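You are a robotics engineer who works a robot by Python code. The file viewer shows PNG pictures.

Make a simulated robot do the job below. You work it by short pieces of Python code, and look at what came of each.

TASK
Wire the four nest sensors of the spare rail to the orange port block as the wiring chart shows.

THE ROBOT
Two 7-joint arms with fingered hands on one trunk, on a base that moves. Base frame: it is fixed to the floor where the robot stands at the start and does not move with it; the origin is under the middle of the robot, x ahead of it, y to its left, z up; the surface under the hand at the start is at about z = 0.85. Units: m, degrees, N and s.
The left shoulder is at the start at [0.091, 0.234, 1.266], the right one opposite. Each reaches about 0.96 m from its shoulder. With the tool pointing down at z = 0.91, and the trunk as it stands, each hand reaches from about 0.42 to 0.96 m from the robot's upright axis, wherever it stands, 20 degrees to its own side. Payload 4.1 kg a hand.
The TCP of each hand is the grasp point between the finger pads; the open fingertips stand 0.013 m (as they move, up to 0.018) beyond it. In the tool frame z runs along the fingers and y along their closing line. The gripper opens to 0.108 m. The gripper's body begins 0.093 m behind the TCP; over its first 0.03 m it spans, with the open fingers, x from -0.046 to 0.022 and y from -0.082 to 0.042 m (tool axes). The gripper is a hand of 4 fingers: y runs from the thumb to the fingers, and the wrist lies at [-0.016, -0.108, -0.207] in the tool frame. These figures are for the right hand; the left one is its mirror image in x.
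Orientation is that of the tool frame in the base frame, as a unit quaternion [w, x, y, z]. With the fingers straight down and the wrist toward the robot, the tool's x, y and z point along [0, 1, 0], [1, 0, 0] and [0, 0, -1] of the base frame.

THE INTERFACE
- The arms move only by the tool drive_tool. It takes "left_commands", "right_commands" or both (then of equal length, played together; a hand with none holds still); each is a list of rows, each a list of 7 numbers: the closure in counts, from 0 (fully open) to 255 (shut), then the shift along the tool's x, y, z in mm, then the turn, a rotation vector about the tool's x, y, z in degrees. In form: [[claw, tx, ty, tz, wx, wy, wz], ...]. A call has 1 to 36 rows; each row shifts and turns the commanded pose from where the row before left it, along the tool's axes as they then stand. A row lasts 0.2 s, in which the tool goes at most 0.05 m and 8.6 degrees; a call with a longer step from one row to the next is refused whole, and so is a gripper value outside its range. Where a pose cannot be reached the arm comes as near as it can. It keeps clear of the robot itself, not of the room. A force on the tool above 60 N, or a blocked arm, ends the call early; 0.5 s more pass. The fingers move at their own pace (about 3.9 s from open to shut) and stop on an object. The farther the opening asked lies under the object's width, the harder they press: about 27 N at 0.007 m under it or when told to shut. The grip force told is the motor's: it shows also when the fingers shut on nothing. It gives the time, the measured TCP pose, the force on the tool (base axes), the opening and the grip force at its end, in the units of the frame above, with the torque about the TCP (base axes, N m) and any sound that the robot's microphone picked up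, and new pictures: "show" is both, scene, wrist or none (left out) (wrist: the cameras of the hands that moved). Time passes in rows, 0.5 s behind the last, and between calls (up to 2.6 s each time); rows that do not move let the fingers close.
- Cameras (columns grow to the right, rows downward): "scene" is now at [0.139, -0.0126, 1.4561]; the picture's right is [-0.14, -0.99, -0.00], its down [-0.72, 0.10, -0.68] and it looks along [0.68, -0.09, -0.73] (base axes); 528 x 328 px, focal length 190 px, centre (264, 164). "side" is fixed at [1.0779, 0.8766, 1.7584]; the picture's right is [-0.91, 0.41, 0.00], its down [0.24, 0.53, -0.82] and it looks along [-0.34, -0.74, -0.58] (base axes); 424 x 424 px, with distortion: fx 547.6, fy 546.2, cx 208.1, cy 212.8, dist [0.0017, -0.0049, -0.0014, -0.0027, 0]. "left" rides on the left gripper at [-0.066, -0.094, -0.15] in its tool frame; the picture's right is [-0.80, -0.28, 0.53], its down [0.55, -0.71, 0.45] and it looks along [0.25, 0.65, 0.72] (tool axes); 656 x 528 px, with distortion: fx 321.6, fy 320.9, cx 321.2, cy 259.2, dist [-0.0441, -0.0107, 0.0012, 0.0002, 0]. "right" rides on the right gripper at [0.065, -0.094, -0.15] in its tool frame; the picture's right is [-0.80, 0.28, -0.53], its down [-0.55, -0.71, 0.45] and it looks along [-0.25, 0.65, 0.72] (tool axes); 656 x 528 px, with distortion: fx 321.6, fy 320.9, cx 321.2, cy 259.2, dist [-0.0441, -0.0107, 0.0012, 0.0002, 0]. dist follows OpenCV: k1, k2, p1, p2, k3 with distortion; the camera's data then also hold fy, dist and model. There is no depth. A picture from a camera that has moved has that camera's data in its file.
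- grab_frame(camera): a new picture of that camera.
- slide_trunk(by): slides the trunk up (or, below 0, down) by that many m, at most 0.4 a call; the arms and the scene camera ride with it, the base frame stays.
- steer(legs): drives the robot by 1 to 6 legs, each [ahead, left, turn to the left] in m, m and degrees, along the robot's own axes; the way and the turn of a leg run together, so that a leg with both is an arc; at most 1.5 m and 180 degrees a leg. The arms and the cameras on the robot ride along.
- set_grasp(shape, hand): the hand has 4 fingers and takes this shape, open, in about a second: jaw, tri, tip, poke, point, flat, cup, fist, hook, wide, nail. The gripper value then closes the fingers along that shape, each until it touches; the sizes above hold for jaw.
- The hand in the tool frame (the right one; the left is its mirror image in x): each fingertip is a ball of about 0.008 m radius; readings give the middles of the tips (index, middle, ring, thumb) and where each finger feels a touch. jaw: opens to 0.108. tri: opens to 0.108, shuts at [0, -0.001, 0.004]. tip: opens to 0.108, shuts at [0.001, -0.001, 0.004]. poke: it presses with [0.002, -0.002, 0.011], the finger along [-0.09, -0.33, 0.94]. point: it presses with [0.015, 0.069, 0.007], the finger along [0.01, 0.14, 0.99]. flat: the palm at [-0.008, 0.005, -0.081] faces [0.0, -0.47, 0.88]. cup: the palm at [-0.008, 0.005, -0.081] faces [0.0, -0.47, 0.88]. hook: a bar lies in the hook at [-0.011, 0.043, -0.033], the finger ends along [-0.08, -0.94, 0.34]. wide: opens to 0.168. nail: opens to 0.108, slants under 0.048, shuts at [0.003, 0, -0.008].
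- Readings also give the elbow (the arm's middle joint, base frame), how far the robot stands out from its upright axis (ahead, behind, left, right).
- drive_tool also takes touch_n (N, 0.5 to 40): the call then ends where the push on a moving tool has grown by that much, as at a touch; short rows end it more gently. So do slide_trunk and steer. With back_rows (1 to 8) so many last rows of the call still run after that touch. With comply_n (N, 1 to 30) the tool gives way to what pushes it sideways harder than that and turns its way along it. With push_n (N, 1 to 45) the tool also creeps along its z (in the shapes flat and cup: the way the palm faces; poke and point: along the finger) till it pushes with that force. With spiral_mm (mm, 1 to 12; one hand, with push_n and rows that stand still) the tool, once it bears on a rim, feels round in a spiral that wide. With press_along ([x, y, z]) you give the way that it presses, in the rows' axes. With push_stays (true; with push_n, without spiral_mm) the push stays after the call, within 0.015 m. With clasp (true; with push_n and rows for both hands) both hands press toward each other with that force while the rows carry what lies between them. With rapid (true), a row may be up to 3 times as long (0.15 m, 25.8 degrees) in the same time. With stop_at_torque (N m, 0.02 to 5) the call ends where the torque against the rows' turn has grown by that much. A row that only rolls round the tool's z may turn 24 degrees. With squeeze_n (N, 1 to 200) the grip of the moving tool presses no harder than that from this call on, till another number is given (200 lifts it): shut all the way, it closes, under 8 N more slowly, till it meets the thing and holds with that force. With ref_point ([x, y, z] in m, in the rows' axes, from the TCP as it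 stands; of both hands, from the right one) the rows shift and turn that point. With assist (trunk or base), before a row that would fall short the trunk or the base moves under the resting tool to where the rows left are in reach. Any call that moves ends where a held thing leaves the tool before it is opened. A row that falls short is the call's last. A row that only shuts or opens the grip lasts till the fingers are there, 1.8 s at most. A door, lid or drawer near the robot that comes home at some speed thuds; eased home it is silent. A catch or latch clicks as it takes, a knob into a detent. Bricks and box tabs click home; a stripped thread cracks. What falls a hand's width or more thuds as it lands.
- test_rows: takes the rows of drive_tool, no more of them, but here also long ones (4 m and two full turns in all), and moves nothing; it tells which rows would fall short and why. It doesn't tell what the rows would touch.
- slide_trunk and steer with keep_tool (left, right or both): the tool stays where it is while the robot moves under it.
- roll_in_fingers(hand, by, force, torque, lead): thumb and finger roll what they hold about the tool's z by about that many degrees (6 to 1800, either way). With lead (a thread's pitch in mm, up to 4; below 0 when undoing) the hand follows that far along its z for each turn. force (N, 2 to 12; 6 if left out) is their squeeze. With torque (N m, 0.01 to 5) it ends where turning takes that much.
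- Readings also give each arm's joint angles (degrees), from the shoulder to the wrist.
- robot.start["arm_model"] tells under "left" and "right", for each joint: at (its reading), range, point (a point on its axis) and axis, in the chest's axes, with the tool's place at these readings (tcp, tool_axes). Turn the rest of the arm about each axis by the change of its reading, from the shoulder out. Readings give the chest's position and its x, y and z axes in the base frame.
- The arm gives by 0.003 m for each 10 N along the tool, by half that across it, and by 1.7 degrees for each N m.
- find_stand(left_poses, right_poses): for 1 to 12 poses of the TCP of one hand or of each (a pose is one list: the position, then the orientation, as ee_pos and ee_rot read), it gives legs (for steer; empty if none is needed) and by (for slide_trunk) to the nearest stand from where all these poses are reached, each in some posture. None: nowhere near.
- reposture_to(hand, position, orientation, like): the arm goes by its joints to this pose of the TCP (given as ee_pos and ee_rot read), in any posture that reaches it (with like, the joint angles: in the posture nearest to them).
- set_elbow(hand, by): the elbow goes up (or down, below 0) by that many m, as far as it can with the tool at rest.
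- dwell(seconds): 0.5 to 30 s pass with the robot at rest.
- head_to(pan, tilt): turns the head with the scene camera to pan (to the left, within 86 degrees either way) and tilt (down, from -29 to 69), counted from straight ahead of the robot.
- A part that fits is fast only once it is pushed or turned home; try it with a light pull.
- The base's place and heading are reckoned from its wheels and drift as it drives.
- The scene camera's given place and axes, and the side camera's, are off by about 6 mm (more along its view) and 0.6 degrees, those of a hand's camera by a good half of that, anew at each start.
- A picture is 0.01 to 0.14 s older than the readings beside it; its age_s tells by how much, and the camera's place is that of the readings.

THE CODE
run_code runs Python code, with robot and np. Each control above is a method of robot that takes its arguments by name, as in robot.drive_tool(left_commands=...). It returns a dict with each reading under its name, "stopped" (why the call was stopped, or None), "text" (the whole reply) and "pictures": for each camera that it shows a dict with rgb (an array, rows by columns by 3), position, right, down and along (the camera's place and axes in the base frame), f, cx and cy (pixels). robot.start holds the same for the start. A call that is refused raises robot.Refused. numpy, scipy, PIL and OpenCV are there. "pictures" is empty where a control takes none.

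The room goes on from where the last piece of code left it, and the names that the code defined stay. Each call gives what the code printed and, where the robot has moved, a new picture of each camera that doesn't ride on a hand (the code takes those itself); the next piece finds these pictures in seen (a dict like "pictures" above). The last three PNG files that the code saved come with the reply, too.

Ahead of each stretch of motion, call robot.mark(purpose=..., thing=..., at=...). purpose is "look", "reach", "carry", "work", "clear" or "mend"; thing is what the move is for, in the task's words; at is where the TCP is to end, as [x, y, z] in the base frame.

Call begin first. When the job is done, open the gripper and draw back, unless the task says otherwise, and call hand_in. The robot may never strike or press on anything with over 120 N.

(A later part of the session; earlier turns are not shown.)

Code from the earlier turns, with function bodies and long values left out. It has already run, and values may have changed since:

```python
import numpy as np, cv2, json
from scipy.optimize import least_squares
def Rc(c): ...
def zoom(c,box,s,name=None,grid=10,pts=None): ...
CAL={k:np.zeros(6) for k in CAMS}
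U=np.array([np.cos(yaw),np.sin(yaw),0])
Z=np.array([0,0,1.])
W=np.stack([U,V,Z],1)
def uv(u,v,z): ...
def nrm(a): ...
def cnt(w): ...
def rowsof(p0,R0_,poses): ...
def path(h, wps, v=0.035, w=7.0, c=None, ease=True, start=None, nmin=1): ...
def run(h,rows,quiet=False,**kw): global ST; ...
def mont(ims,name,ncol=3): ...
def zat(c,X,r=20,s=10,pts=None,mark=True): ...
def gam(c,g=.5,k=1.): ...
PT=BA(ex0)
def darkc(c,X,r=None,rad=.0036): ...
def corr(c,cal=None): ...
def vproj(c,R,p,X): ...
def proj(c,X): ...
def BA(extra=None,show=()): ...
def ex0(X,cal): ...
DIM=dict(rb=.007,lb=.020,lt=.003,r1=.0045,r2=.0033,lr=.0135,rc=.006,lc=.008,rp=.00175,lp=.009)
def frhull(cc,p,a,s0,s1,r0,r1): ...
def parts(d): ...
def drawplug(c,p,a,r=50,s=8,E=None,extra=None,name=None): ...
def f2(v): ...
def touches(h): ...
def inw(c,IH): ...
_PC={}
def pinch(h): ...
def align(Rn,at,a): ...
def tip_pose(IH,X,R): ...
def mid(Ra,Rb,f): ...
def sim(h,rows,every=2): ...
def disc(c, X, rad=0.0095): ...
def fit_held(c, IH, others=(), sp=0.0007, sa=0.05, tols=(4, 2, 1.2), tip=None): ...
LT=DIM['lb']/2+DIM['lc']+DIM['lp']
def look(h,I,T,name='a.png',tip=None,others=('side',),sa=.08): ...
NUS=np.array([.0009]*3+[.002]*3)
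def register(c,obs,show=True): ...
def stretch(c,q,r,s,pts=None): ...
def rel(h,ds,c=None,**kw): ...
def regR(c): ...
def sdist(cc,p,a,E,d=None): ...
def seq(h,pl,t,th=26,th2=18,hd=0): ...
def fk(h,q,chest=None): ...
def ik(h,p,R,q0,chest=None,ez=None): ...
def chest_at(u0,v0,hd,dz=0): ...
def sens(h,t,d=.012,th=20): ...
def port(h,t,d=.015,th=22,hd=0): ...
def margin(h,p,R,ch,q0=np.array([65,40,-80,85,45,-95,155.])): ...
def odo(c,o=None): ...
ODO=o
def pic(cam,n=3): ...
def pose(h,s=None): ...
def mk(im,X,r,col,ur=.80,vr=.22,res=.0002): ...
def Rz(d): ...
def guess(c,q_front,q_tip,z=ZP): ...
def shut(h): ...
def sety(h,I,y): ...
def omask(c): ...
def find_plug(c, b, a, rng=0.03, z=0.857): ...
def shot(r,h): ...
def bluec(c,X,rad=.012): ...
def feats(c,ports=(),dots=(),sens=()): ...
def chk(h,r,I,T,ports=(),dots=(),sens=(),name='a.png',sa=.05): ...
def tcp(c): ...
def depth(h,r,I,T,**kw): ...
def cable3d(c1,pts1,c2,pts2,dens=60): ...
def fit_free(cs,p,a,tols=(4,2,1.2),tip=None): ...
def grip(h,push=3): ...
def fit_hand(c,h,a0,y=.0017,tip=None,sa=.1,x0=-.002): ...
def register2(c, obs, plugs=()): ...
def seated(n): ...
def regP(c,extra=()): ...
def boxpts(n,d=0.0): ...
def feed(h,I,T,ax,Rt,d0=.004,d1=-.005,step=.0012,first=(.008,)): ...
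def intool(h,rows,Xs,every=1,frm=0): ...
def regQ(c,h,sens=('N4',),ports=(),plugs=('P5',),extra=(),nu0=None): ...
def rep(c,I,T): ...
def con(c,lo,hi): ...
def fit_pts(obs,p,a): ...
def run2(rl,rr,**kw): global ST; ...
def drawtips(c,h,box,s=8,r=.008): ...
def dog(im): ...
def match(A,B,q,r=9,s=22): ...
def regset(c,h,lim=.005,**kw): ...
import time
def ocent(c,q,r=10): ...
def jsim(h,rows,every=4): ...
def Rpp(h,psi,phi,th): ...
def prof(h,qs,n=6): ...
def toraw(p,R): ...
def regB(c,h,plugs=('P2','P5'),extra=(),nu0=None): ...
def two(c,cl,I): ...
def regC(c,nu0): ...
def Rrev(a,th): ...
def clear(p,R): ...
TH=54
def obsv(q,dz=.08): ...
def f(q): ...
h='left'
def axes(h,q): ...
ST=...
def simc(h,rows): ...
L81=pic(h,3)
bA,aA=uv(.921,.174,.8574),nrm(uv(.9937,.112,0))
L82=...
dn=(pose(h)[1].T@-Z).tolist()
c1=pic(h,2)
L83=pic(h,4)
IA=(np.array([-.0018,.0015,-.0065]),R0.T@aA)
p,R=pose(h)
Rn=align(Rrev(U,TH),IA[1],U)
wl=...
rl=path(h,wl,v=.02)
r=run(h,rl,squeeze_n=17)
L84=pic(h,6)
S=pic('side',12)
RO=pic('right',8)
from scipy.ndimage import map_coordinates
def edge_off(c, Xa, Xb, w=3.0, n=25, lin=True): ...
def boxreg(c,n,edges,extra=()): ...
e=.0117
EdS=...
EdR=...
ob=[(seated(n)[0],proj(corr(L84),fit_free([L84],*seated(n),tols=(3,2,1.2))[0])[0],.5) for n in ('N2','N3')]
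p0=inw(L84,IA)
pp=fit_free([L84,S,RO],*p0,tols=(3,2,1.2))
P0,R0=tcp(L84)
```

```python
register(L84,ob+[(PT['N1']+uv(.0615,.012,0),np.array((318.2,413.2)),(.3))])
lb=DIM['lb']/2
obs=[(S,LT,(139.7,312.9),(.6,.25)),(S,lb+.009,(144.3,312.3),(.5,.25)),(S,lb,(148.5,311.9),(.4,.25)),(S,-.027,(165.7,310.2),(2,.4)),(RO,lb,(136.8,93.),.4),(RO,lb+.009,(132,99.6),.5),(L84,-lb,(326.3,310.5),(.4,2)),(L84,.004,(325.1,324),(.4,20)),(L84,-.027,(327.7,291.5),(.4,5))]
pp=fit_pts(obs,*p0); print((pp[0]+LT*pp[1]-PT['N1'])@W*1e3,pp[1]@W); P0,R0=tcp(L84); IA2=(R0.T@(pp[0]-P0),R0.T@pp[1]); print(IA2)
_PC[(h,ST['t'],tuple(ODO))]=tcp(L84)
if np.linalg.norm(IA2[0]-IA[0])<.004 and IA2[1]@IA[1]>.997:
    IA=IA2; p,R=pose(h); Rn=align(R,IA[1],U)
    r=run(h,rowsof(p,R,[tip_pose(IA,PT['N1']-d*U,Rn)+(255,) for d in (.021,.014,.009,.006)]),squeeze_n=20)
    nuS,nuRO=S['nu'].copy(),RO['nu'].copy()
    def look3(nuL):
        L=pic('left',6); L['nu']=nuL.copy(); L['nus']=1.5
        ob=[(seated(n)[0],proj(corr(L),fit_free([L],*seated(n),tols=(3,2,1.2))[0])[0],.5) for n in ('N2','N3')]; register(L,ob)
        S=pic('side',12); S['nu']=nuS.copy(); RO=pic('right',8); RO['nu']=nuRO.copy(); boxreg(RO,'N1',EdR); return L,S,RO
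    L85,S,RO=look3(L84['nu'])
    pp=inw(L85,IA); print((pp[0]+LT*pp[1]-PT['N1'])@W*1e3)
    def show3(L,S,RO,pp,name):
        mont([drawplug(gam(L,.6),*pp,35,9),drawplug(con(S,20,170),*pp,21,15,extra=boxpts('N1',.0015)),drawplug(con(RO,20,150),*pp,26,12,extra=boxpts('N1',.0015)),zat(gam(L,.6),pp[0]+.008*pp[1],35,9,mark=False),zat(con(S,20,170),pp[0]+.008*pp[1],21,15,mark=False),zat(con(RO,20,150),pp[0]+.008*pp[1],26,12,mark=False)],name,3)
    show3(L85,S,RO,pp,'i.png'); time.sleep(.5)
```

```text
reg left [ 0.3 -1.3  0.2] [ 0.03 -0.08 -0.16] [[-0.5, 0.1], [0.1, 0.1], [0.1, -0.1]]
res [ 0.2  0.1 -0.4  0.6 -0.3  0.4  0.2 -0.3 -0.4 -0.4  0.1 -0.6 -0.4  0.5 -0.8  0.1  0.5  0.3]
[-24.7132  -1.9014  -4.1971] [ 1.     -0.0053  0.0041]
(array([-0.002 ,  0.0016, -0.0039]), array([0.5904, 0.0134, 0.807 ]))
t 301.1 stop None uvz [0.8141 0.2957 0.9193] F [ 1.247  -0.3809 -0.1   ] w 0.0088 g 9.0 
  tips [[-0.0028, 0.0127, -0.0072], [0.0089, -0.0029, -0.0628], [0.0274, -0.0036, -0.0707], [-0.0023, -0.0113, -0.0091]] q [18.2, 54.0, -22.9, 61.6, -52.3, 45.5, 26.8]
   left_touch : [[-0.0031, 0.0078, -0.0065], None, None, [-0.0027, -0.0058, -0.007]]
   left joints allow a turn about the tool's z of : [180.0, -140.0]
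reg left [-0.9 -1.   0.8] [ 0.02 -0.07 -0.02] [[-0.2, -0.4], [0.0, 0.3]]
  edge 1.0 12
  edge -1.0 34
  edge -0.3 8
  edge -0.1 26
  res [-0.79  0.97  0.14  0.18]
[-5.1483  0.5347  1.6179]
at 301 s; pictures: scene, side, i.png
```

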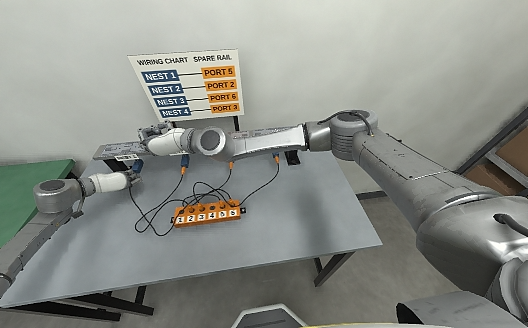

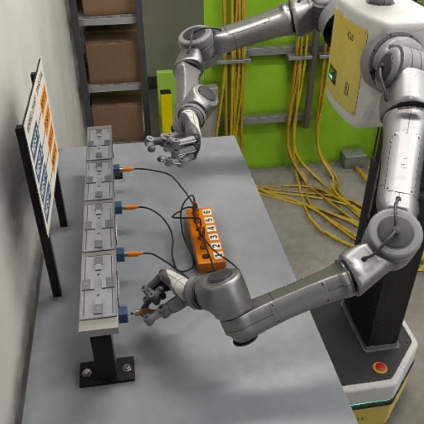

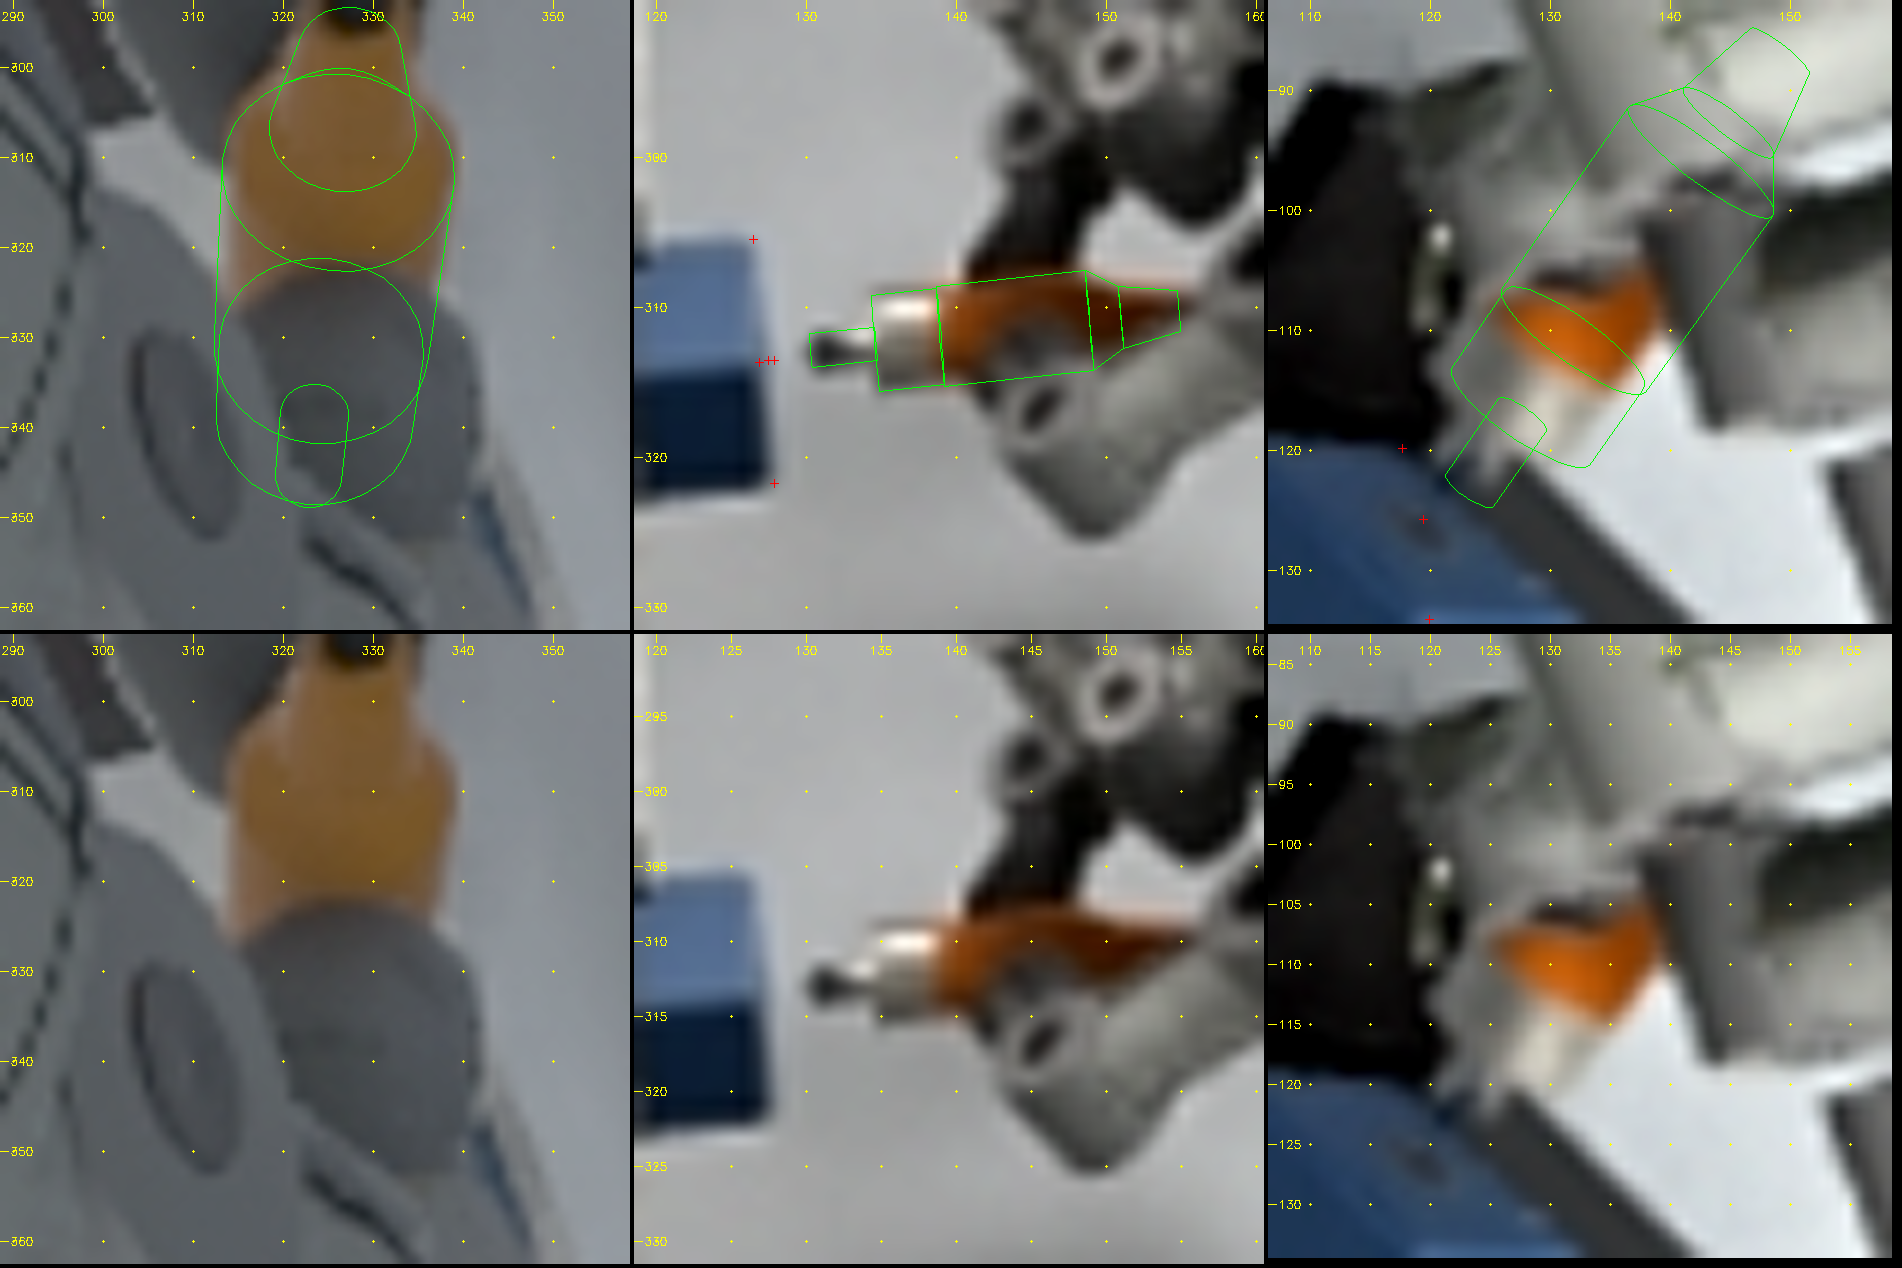

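```python
obs=[(S,LT,(130.0,313.0),(.6,.25)),(S,lb+.009,(134.3,312.0),(.5,.25)),(S,lb,(138.6,311.6),(.4,.25)),(S,-.027,(156,310.0),(2,.4)),(RO,lb,(130.7,110.8),.4),(RO,lb+.009,(125.7,117.3),.4),(RO,LT,(122.3,122.5),.8),(L85,-lb,(326.5,310.5),(1,2)),(L85,.004,(325.2,324),(1,20)),(L85,-.027,(328.2,293),(1,5))]
p2=fit_pts(obs,*pp); off=(p2[0]+LT*p2[1]-PT['N1'])@W*1e3; print(off,p2[1]@W)
sx=least_squares(lambda d:np.concatenate([(proj(corr(c),pp[0]+d+s_*pp[1])[0]-q)/np.array(sg) for c,s_,q,sg in obs[:7]]),np.zeros(3),x_scale=.001); off2=(pp[0]+sx.x+LT*pp[1]-PT['N1'])@W*1e3; print(off2)
off=(off+off2)/2
if abs(off[1])<2.5 and abs(off[2])<2.5:
    robot.mark(purpose='work',thing='plug into the NEST 1 sensor',at=tip_pose(IA,PT['N1']+.009*U,Rn)[0].tolist())
    r=rel(h,[(1.6,-off[1],-off[2])]+[(1.2,0,0)]*8,touch_n=4)
    L86,S,RO=look3(L85['nu']); pp=inw(L86,IA); print((pp[0]+LT*pp[1]-PT['N1'])@W*1e3)
    pv=(PT['N1']+U*((pp[0]-PT['N1'])@U),U); show3(L86,S,RO,pv,'j.png'); time.sleep(.5)
```

```text
res [-0.1 -1.2 -0.1  0.9 -0.1  0.7  0.2 -0.3 -0.4 -0.   0.9 -0.6 -0.9  1.  -0.1 -0.1 -0.1 -0.  -0.1 -0.1]
[-4.3673 -0.8927  0.8168] [ 0.9999 -0.0124 -0.0012]
[-4.3771 -0.8319  0.921 ]
t 303.7 stop stopped in row 9 (left hand): the force on the tool changed by as much as was asked; the commanded pose now lies on the row's line, as far along as the tool got uvz [0.8214 0.2974 0.918 ] F [-1.5361  0.3008  0.2   ] w 0.0088 g 19.7 
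  tips [[-0.0034, 0.012, -0.0075], [0.0089, -0.0029, -0.0628], [0.0274, -0.0036, -0.0707], [-0.0014, -0.0107, -0.0087]] q [19.9, 53.2, -23.5, 59.1, -52.1, 46.4, 26.0]
   left_touch : [[-0.0026, 0.0081, -0.0067], None, None, [-0.0007, -0.0065, -0.0061]]
   left joints allow a turn about the tool's z of : [180.0, -140.0]
   stopped in row 9 (left hand) : the force on the tool changed by as much as was asked; the commanded pose now lies on the row's line, as far along as the tool got
reg left [-0.7 -0.9  1.6] [ 0.   -0.13 -0.05] [[-0.2, -0.3], [0.0, 0.3]]
  edge 0.9 12
  edge -1.0 33
  edge 0.8 8
  edge -0.1 21
  res [-0.92  0.79 -0.31 -0.3 ]
[4.4904 0.8459 0.279 ]
at 304 s; pictures: scene, side, j.png
```

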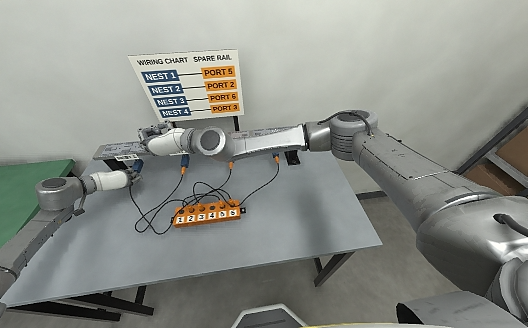

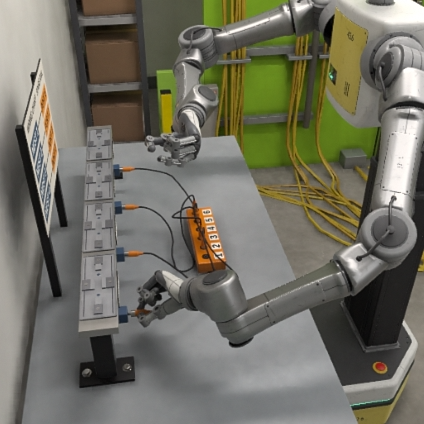

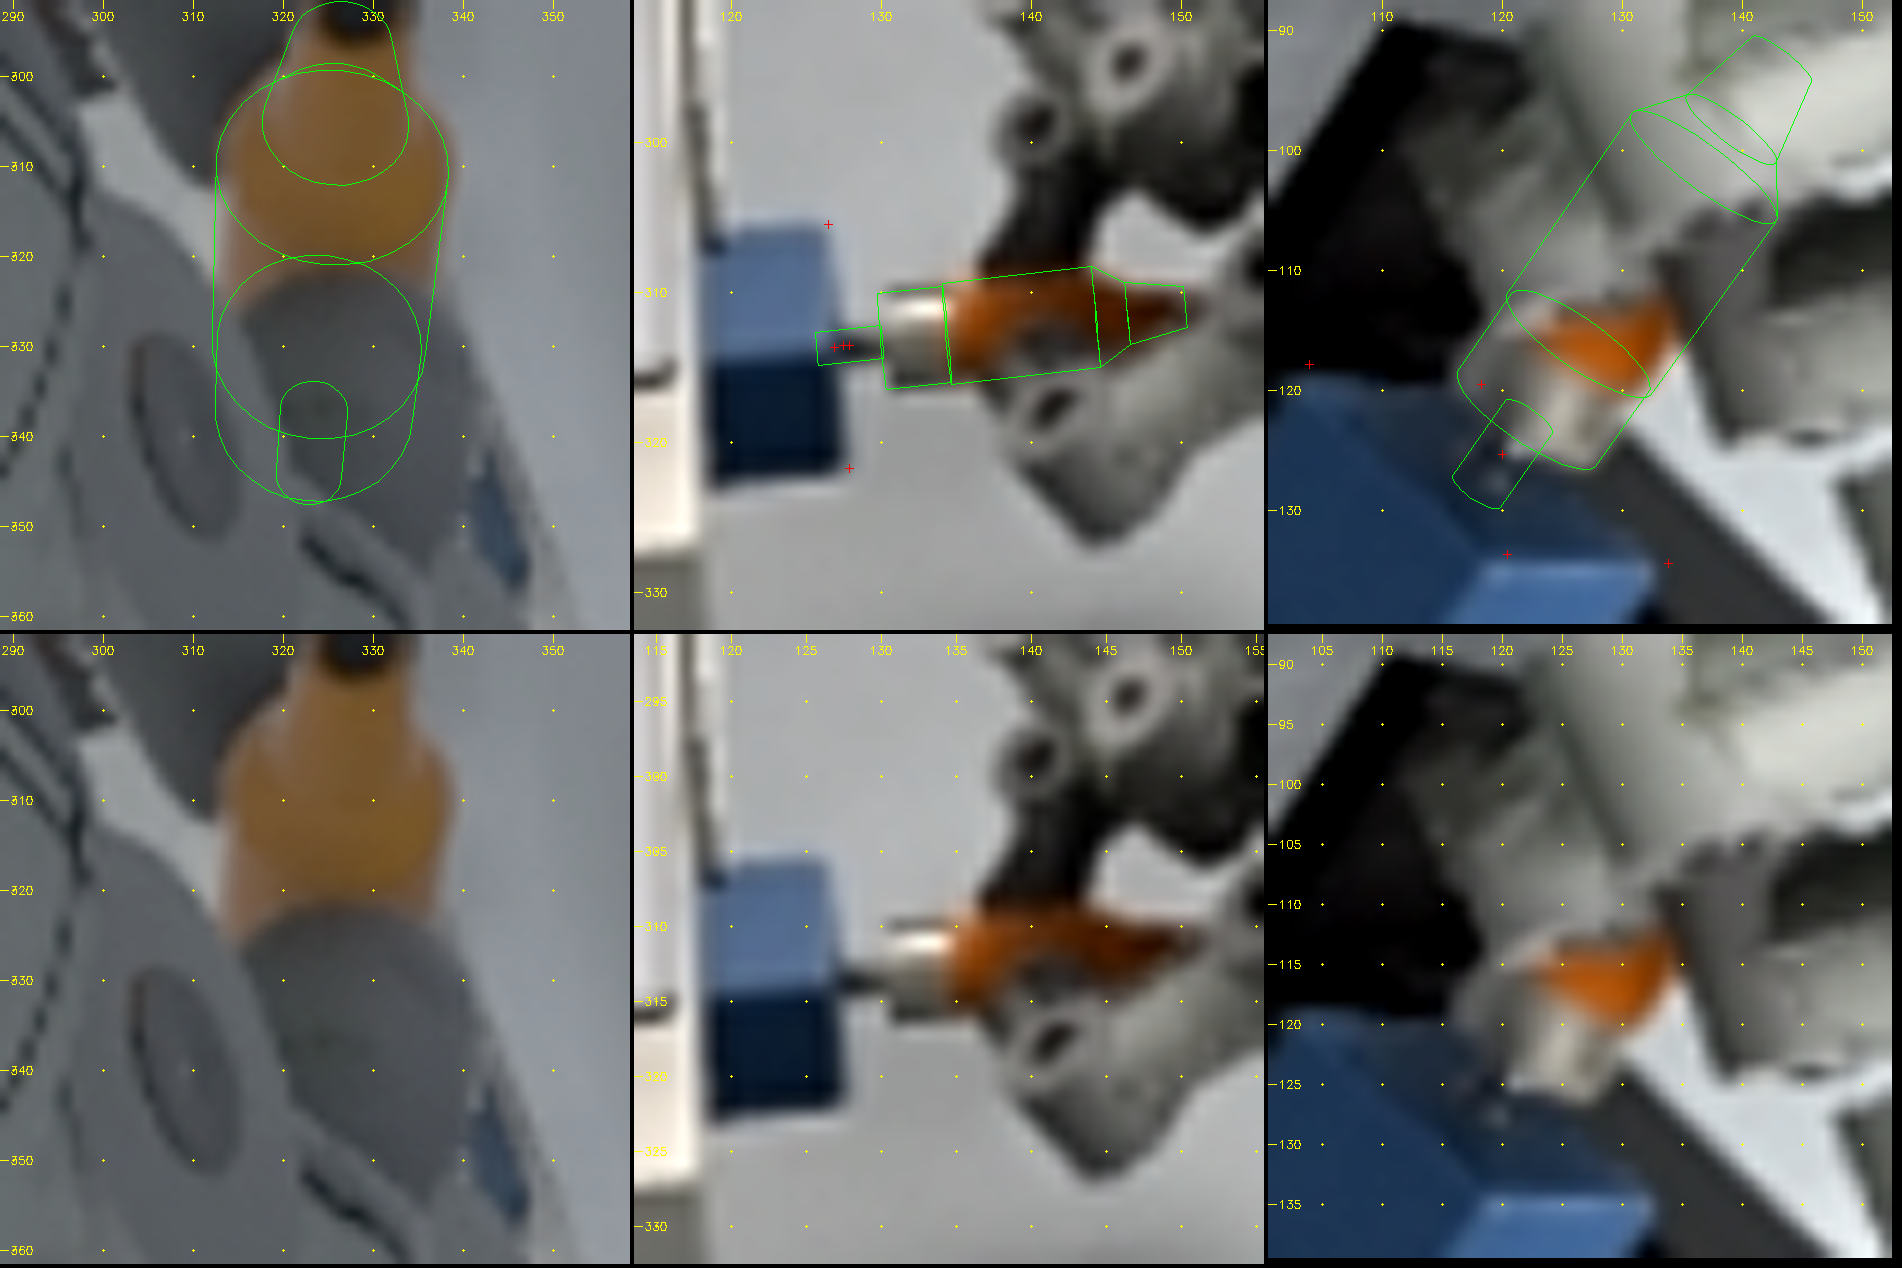

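```python
r=rel(h,[(1.2,0,0)]*10,touch_n=18,squeeze_n=21)
L87,S,RO=look3(L86['nu']); pv=(PT['N1']-.0195*U,U)
ims=[drawplug(con(S,20,170),*pv,21,12),drawplug(con(RO,20,150),*pv,26,9.7)]
if 'snap' in r['text']:
    F=abs(np.array(r['left_force'])@U); d=(F+6)/2.5/3
    robot.mark(purpose='work',thing='light pull on the plug in the NEST 1 sensor',at=(pose(h)[0]-.004*U).tolist())
    r=rel(h,[(-d,0,0)]*3+[(0,0,0)]*2); print(np.array(r['left_mean force'])@W)
    L88,S,RO=look3(L86['nu']); ims+=[drawplug(con(S,20,170),*pv,21,12),drawplug(con(RO,20,150),*pv,26,9.7)]
mont(ims,'k.png',4); time.sleep(.5)
```

```text
t 306.2 stop None uvz [0.8298 0.296  0.9182] F [-12.1472  -2.2236   0.9   ] w 0.0094 g 20.9 
  tips [[-0.0034, 0.0119, -0.0087], [0.0089, -0.0029, -0.0628], [0.0268, -0.0052, -0.071], [-0.0017, -0.0118, -0.0087]] q [21.7, 52.5, -24.3, 56.5, -52.0, 47.3, 25.5]
   left_touch : [[-0.0026, 0.0084, -0.0059], None, None, [-0.0007, -0.0062, -0.0049]]
   left joints allow a turn about the tool's z of : [180.0, -140.0]
   heard : snap
reg left [-0.9 -0.8  0.8] [ 0.04 -0.09 -0.05] [[-0.1, -0.3], [-0.1, 0.2]]
  edge 1.8 11
  edge -0.2 29
  edge 2.2 2
  edge -0.1 9
  res [-1.24  0.56 -1.13 -1.18]
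t 307.7 stop None uvz [0.83   0.2973 0.9188] F [ 2.4926 -2.63    0.3   ] w 0.0081 g 21.3 
  tips [[-0.0032, 0.0121, -0.0078], [0.0089, -0.0029, -0.0628], [0.0268, -0.0052, -0.071], [-0.0017, -0.0103, -0.0091]] q [20.9, 52.9, -23.9, 57.8, -52.0, 46.8, 25.7]
   left_mean force : [1.52, -2.8, -0.51]
   left_touch : [[-0.0024, 0.008, -0.0061], None, None, [-0.0016, -0.0064, -0.0052]]
   right_mean force : [-0.3, -0.17, -0.24]
   left joints allow a turn about the tool's z of : [180.0, -140.0]
[ 2.2123 -2.2926 -0.51  ]
reg left [-1.3 -1.2  1.2] [ 0.05 -0.11 -0.04] [[-0.2, -0.4], [-0.0, 0.3]]
  edge 1.3 11
  edge -0.9 30
  edge -0.8 5
  edge -1.0 17
  res [-0.67  1.23  0.68  0.78]
at 308 s; pictures: scene, side
```

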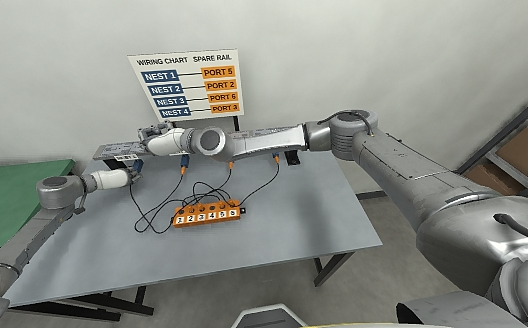

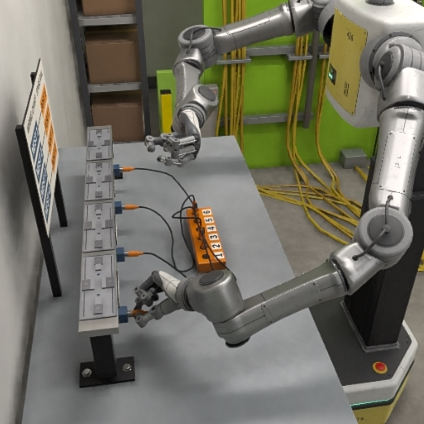

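View /workdir/runs/start0/k.png

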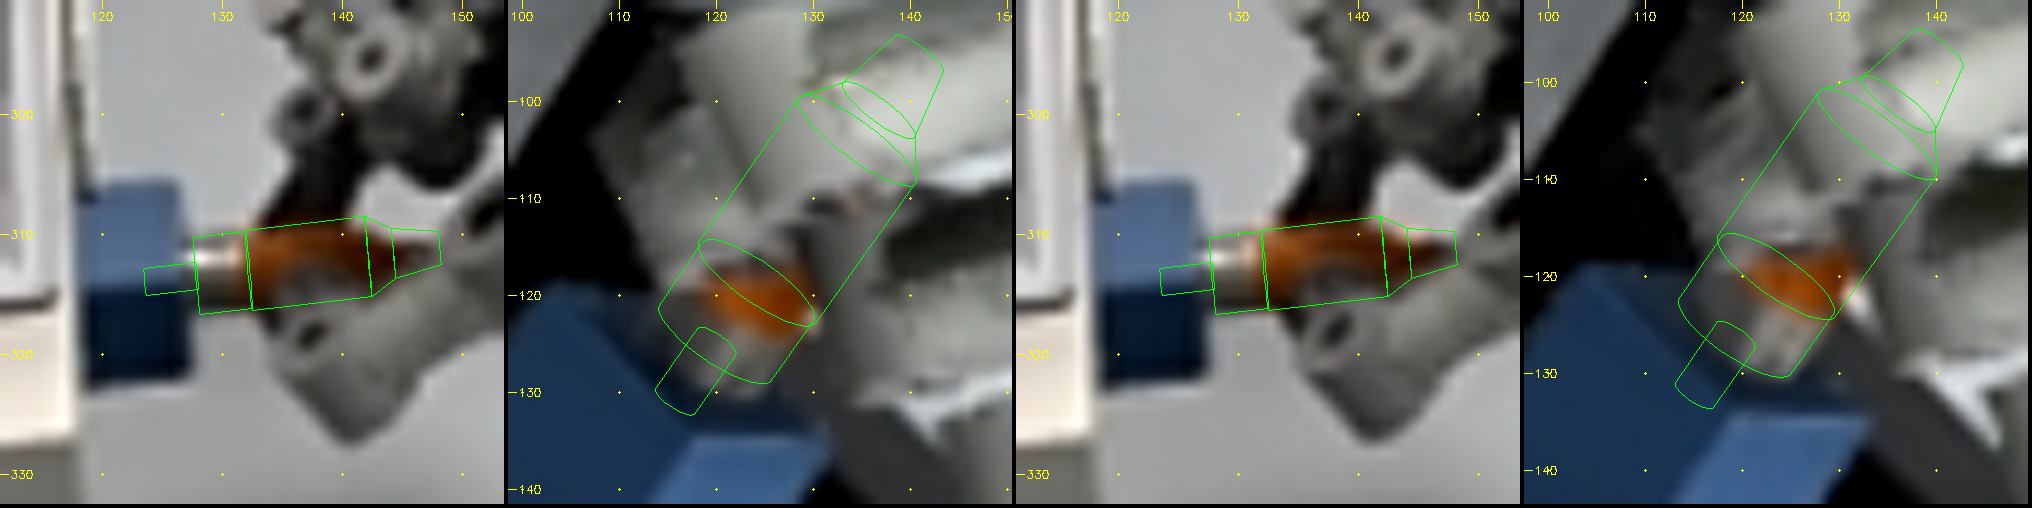

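```python
r=rel(h,[(-.8,-.5,0),(0,0,0),(0,0,0)]); Fm=np.array(r['left_mean force'])@W; print(Fm)
if Fm[0]>2.5:
    pe=uv(.64,.30,1.08)
    robot.mark(purpose='clear',thing='plug in the NEST 1 sensor',at=pe.tolist())
    r=rel(h,[(1.3,0,0),(0,0,0),(0,0,0)],c=cnt(.026))
    if r['left_width']>.02:
        p,R=pose('left'); rl=path('left',[(p+uv(-.012,0,.028),R,.016),(pe,R)],v=.03)
        p2_,R2_=pose('right'); rr=path('right',[(uv(.66,-.22,1.16),Rpp('right',22,68,20))],v=.035,w=6,c=0)
        for i in range(3,len(rl)): rl[i][0]=0
        print(robot.test_rows(left_commands=rl)['text'].split('\n')[0],robot.test_rows(right_commands=rr)['text'].split('\n')[0]); jsim('right',rr,3); jsim('left',rl,3); print(len(rl),len(rr))
```

```text
t 308.8 stop None uvz [0.8296 0.2971 0.919 ] F [ 4.3888 -0.8596 -2.    ] w 0.008 g 20.3 
  tips [[-0.0032, 0.0121, -0.0078], [0.0089, -0.0029, -0.0628], [0.0268, -0.0052, -0.071], [-0.0017, -0.0103, -0.0091]] q [20.8, 53.0, -23.9, 58.1, -52.1, 46.5, 25.9]
   left_mean force : [3.92, -2.03, -0.55]
   left_touch : [[-0.0019, 0.008, -0.0062], None, None, [-0.002, -0.0053, -0.0055]]
   right_mean force : [-0.13, -0.11, -0.17]
   left joints allow a turn about the tool's z of : [180.0, -140.0]
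[ 4.3197 -0.9098 -0.55  ]
t 309.9 stop None uvz [0.8276 0.2966 0.9181] F [-0.3692  0.209  -0.4   ] w 0.0247 g 0.0 
  tips [[-0.0011, 0.0206, -0.0075], [0.0086, -0.0044, -0.0575], [0.0266, -0.0059, -0.0669], [0.0005, -0.0202, -0.0088]] q [20.9, 52.9, -23.9, 58.1, -52.1, 46.6, 25.9]
   left_mean force : [-0.5, -0.51, -0.18]
   right_mean force : [0.17, -0.06, -0.01]
   left joints allow a turn about the tool's z of : [180.0, -140.0]
every row is in reach every row is in reach
0 [ 74.  24. -85.  91. -41. -19.  22.] 0.0 [ 0.5825 -0.4485  1.2401]
3 [ 76.  38. -89. 111. -18. -25.  14.] 0.0 [ 0.5716 -0.5338  1.286 ]
6 [ 79.  53. -92. 126.  -2. -24.  12.] 0.0 [ 0.5367 -0.6123  1.3338]
9 [ 83.  68. -97. 136.  20. -19.   4.] 0.0 [ 0.4784 -0.6787  1.3864]
10 [ 84.  70. -98. 137.  25. -17.   1.] 0.0 [ 0.4669 -0.6875  1.3963]
0 [ 21.  53. -24.  57. -52.  47.  26.] 0.0 [0.3426 0.3572 1.1122]
3 [ 14.  61. -21.  72. -52.  44.  33.] 0.0 [0.2951 0.3917 1.1374]
6 [  1.  69. -12.  88. -51.  41.  39.] 0.0 [0.2271 0.4234 1.1765]
9 [-15.  73.   3. 100. -51.  41.  44.] 0.0 [0.1601 0.4358 1.2112]
10 [-19.  74.   6. 102. -51.  41.  45.] 0.0 [0.1489 0.4365 1.2174]
11 11
at 310 s; pictures: scene, side
```

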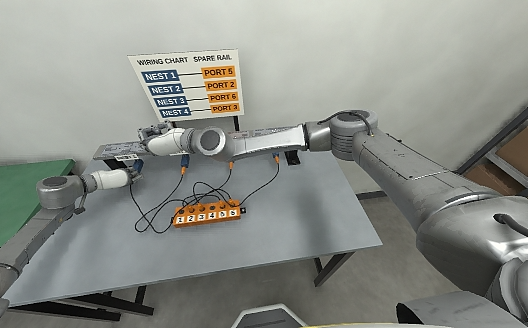

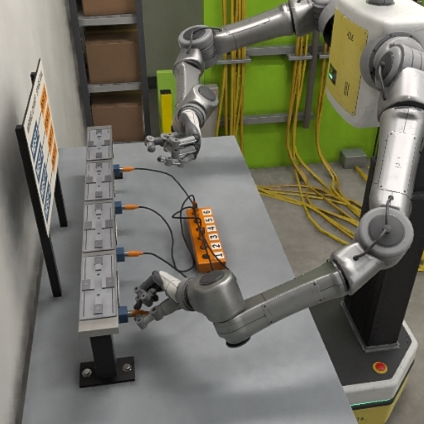

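```python
rr=path('right',[(uv(.68,-.09,1.16),Rpp('right',22,70,20))],v=.022,w=4,c=0); print(len(rr),robot.test_rows(right_commands=rr)['text'].split('\n')[0])
r=run2(rl,rr)
LF=pic('left',4); RF=pic('right',4); S=pic('side',10); SC=pic('scene',8)
mont([zoom(gam(LF,.7),(0,0,656,528),1.5,grid=1000),zoom(gam(RF,.7),(0,0,656,528),1.5,grid=1000)],'m.png',2)
mont([zoom(S,(100,150,260,340),5,grid=1000),zoom(SC,(110,40,310,250),4.5,grid=1000)],'n.png',2); time.sleep(.5)
```

```text
13 every row is in reach
t 313.7 stop None uvz [0.6391 0.2981 1.0788] F [ 0.1973 -1.0868 -0.1   ] w 0.105 g 0.1 
  tips [[0.0003, 0.0611, 0.0028], [0.0096, -0.0048, -0.0503], [0.0269, -0.008, -0.0601], [0.0073, -0.0609, 0.0024]] q [-20.5, 76.7, 4.9, 103.5, -46.5, 37.3, 42.1]
   left joints allow a turn about the tool's z of : [180.0, -270.0]
   right joints allow a turn about the tool's z of : [160.0, -80.0]
t 313.7 stop None uvz [ 0.6803 -0.0904  1.1575] F [-0.3692  0.209  -0.7   ] w 0.1037 g 0.0 
  tips [[0.0, 0.0604, 0.0041], [-0.0093, -0.0042, -0.0513], [-0.0277, -0.0077, -0.0599], [-0.0077, -0.0606, 0.0018]] q [97.0, 48.9, -107.4, 123.5, 0.9, -21.1, 35.9]
   left joints allow a turn about the tool's z of : [180.0, -270.0]
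   right joints allow a turn about the tool's z of : [160.0, -80.0]
at 314 s; pictures: scene, side, m.png, n.png
```

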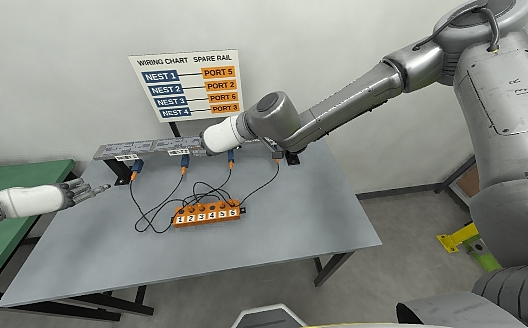

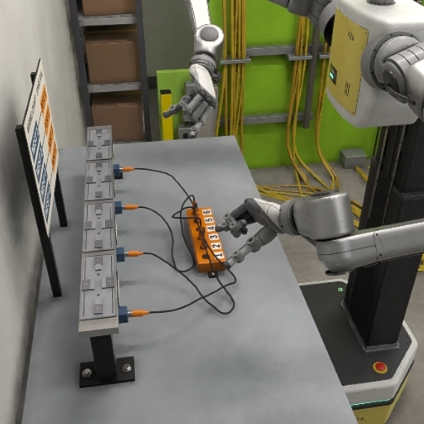

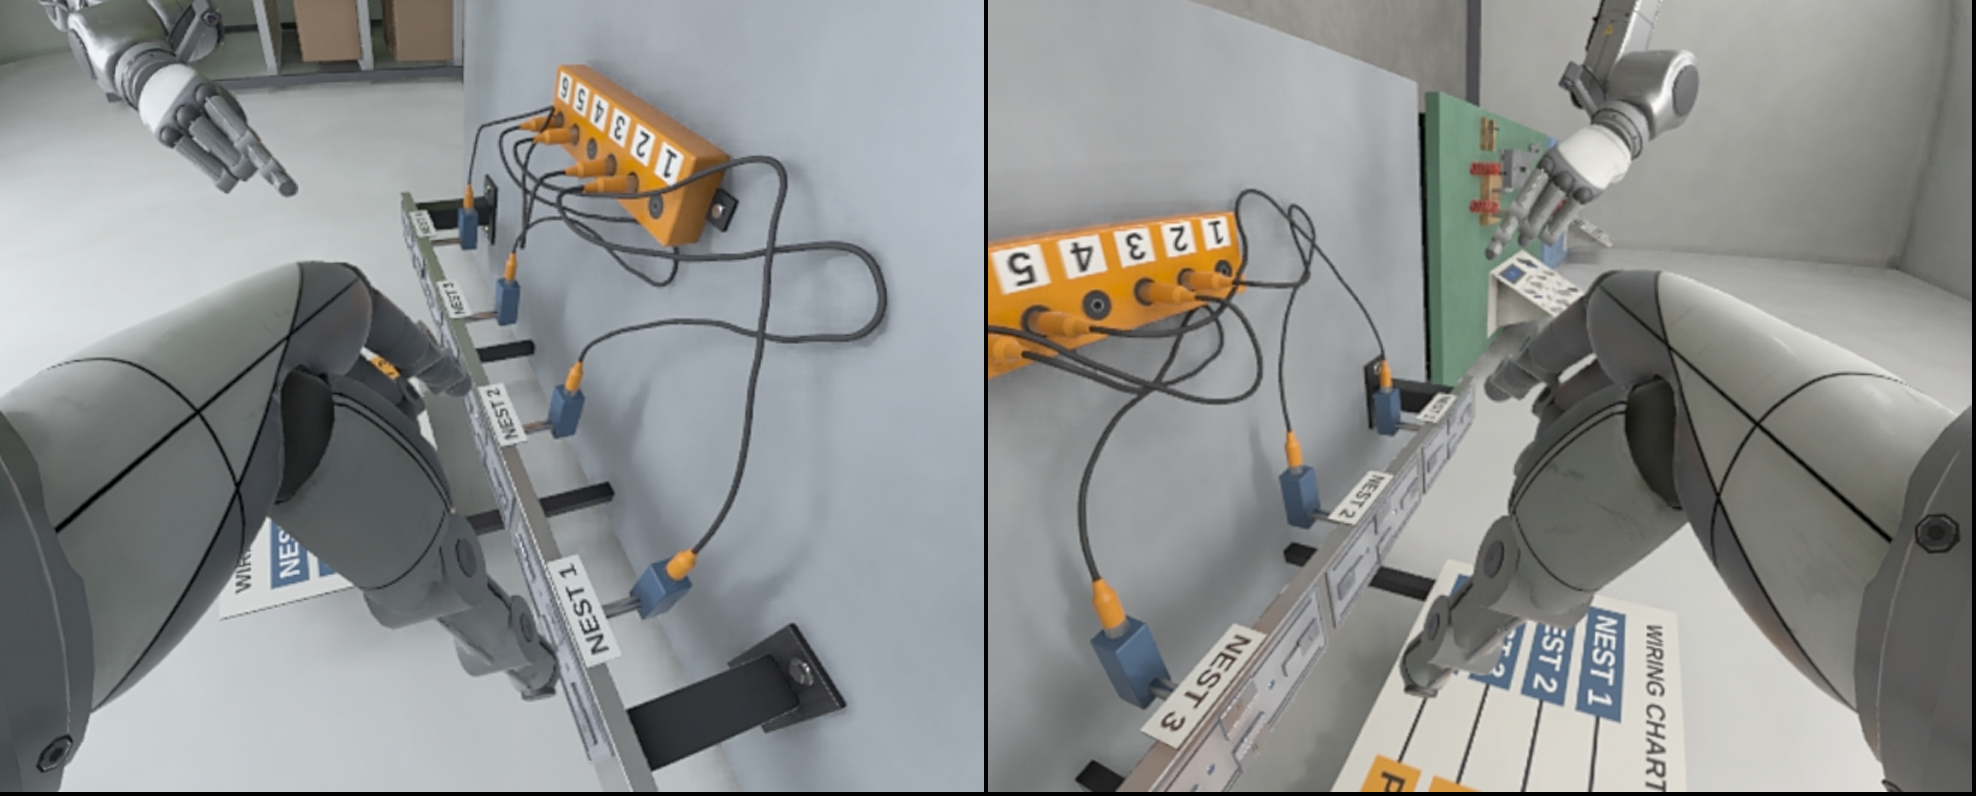

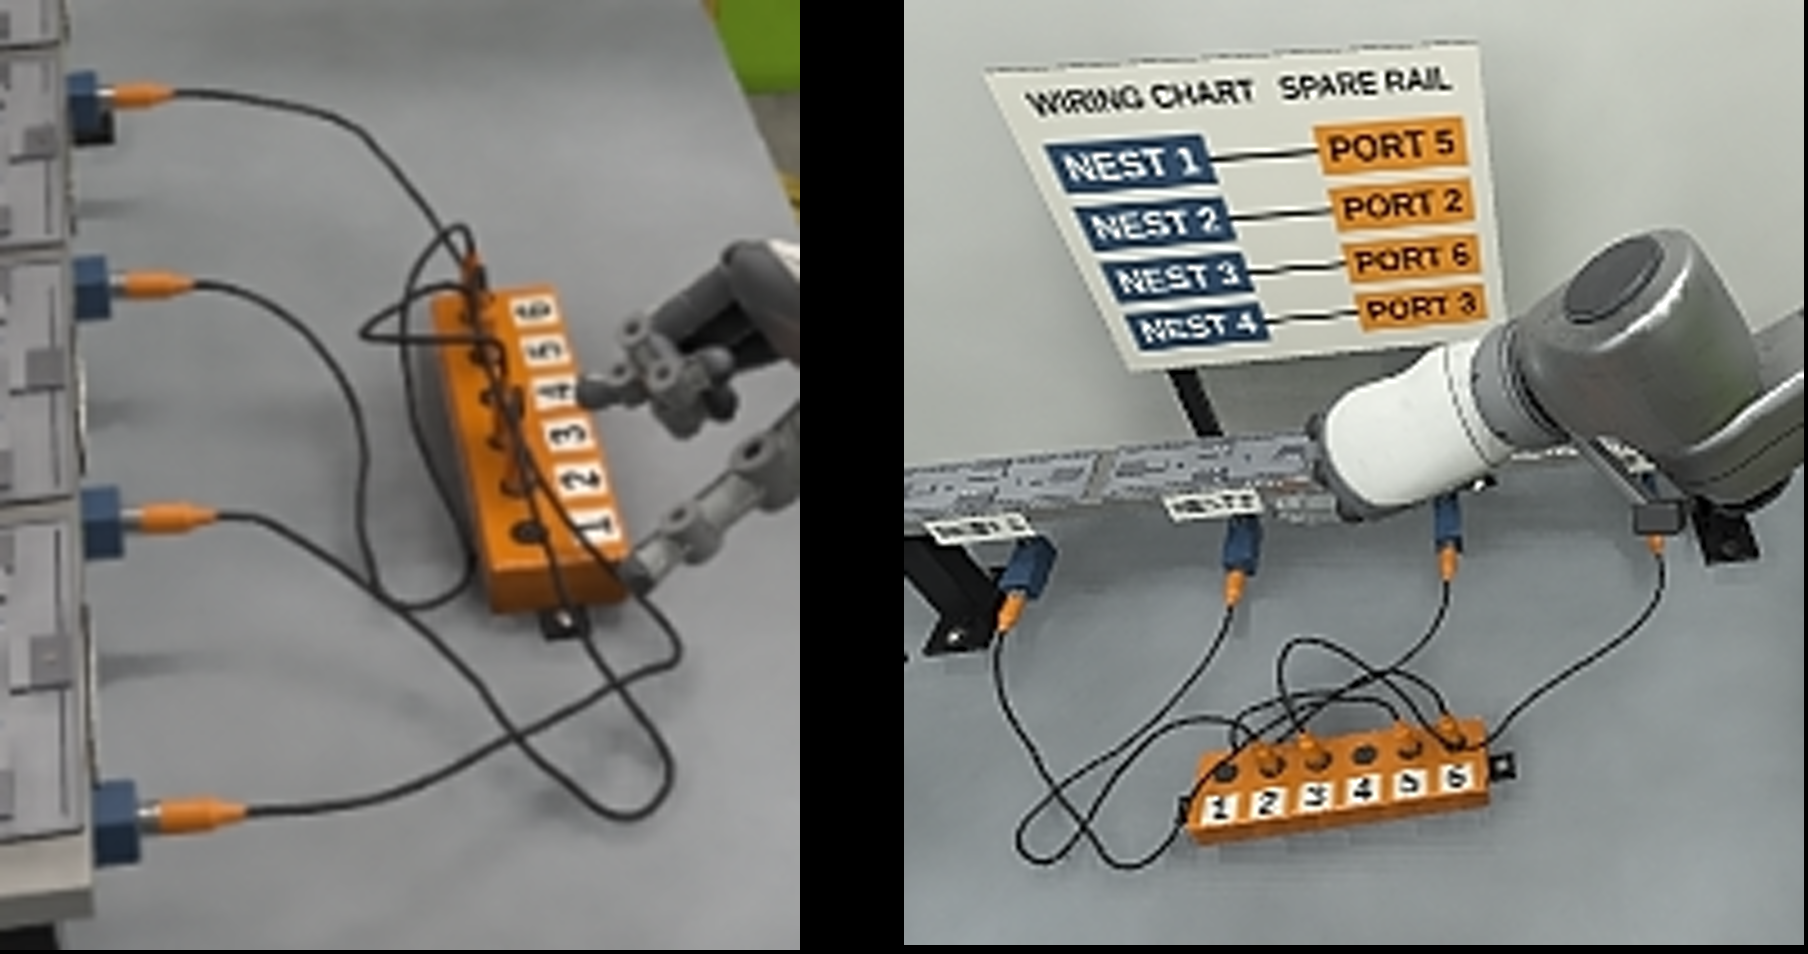

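```python
LF['nus']=1.5; register(LF,feats(LF,ports=('P1','P4'))); RF['nus']=1.5; register(RF,feats(RF,ports=('P4',)))
ims=[drawplug(gam(LF,.7),PT[n]+.0198*Z,-Z,24,9) for n in ('P2','P3','P5','P6')]+[drawplug(gam(RF,.7),PT[n]+.0198*Z,-Z,36,6) for n in ('P2','P3','P5')]+[zat(gam(LF,.7),PT['P6']+.012*Z,24,9,mark=False)]+[drawplug(S,PT[n]-.0195*U,U,18,12) for n in ('N1','N2','N3','N4')]
mont(ims,'o.png',4)
for n in ('N1','N2','N3','N4'):
    s=np.arange(-.03,.005,.0002); q=proj(corr(S),PT[n]+s[:,None]*U); im=S['rgb'].astype(float); pr=map_coordinates(im[...,0]-im[...,2],[q[:,1],q[:,0]],order=1); print(n,'body front edge mm before socket',round(-s[np.where(pr>pr.max()/2)[0].max()]*1e3,1))
```

```text
reg left [-0.  -0.4  1.1] [ 0.13 -0.12 -0.  ] [[-0.1, 0.2], [0.0, -0.3]]
reg right [-0.5 -1.3 -1. ] [ 0.02 -0.2  -0.01] [[-0.1, -0.0]]
N1 body front edge mm before socket 8.8
N2 body front edge mm before socket 9.0
N3 body front edge mm before socket 8.8
N4 body front edge mm before socket 8.6
at 314 s; pictures: o.png
```

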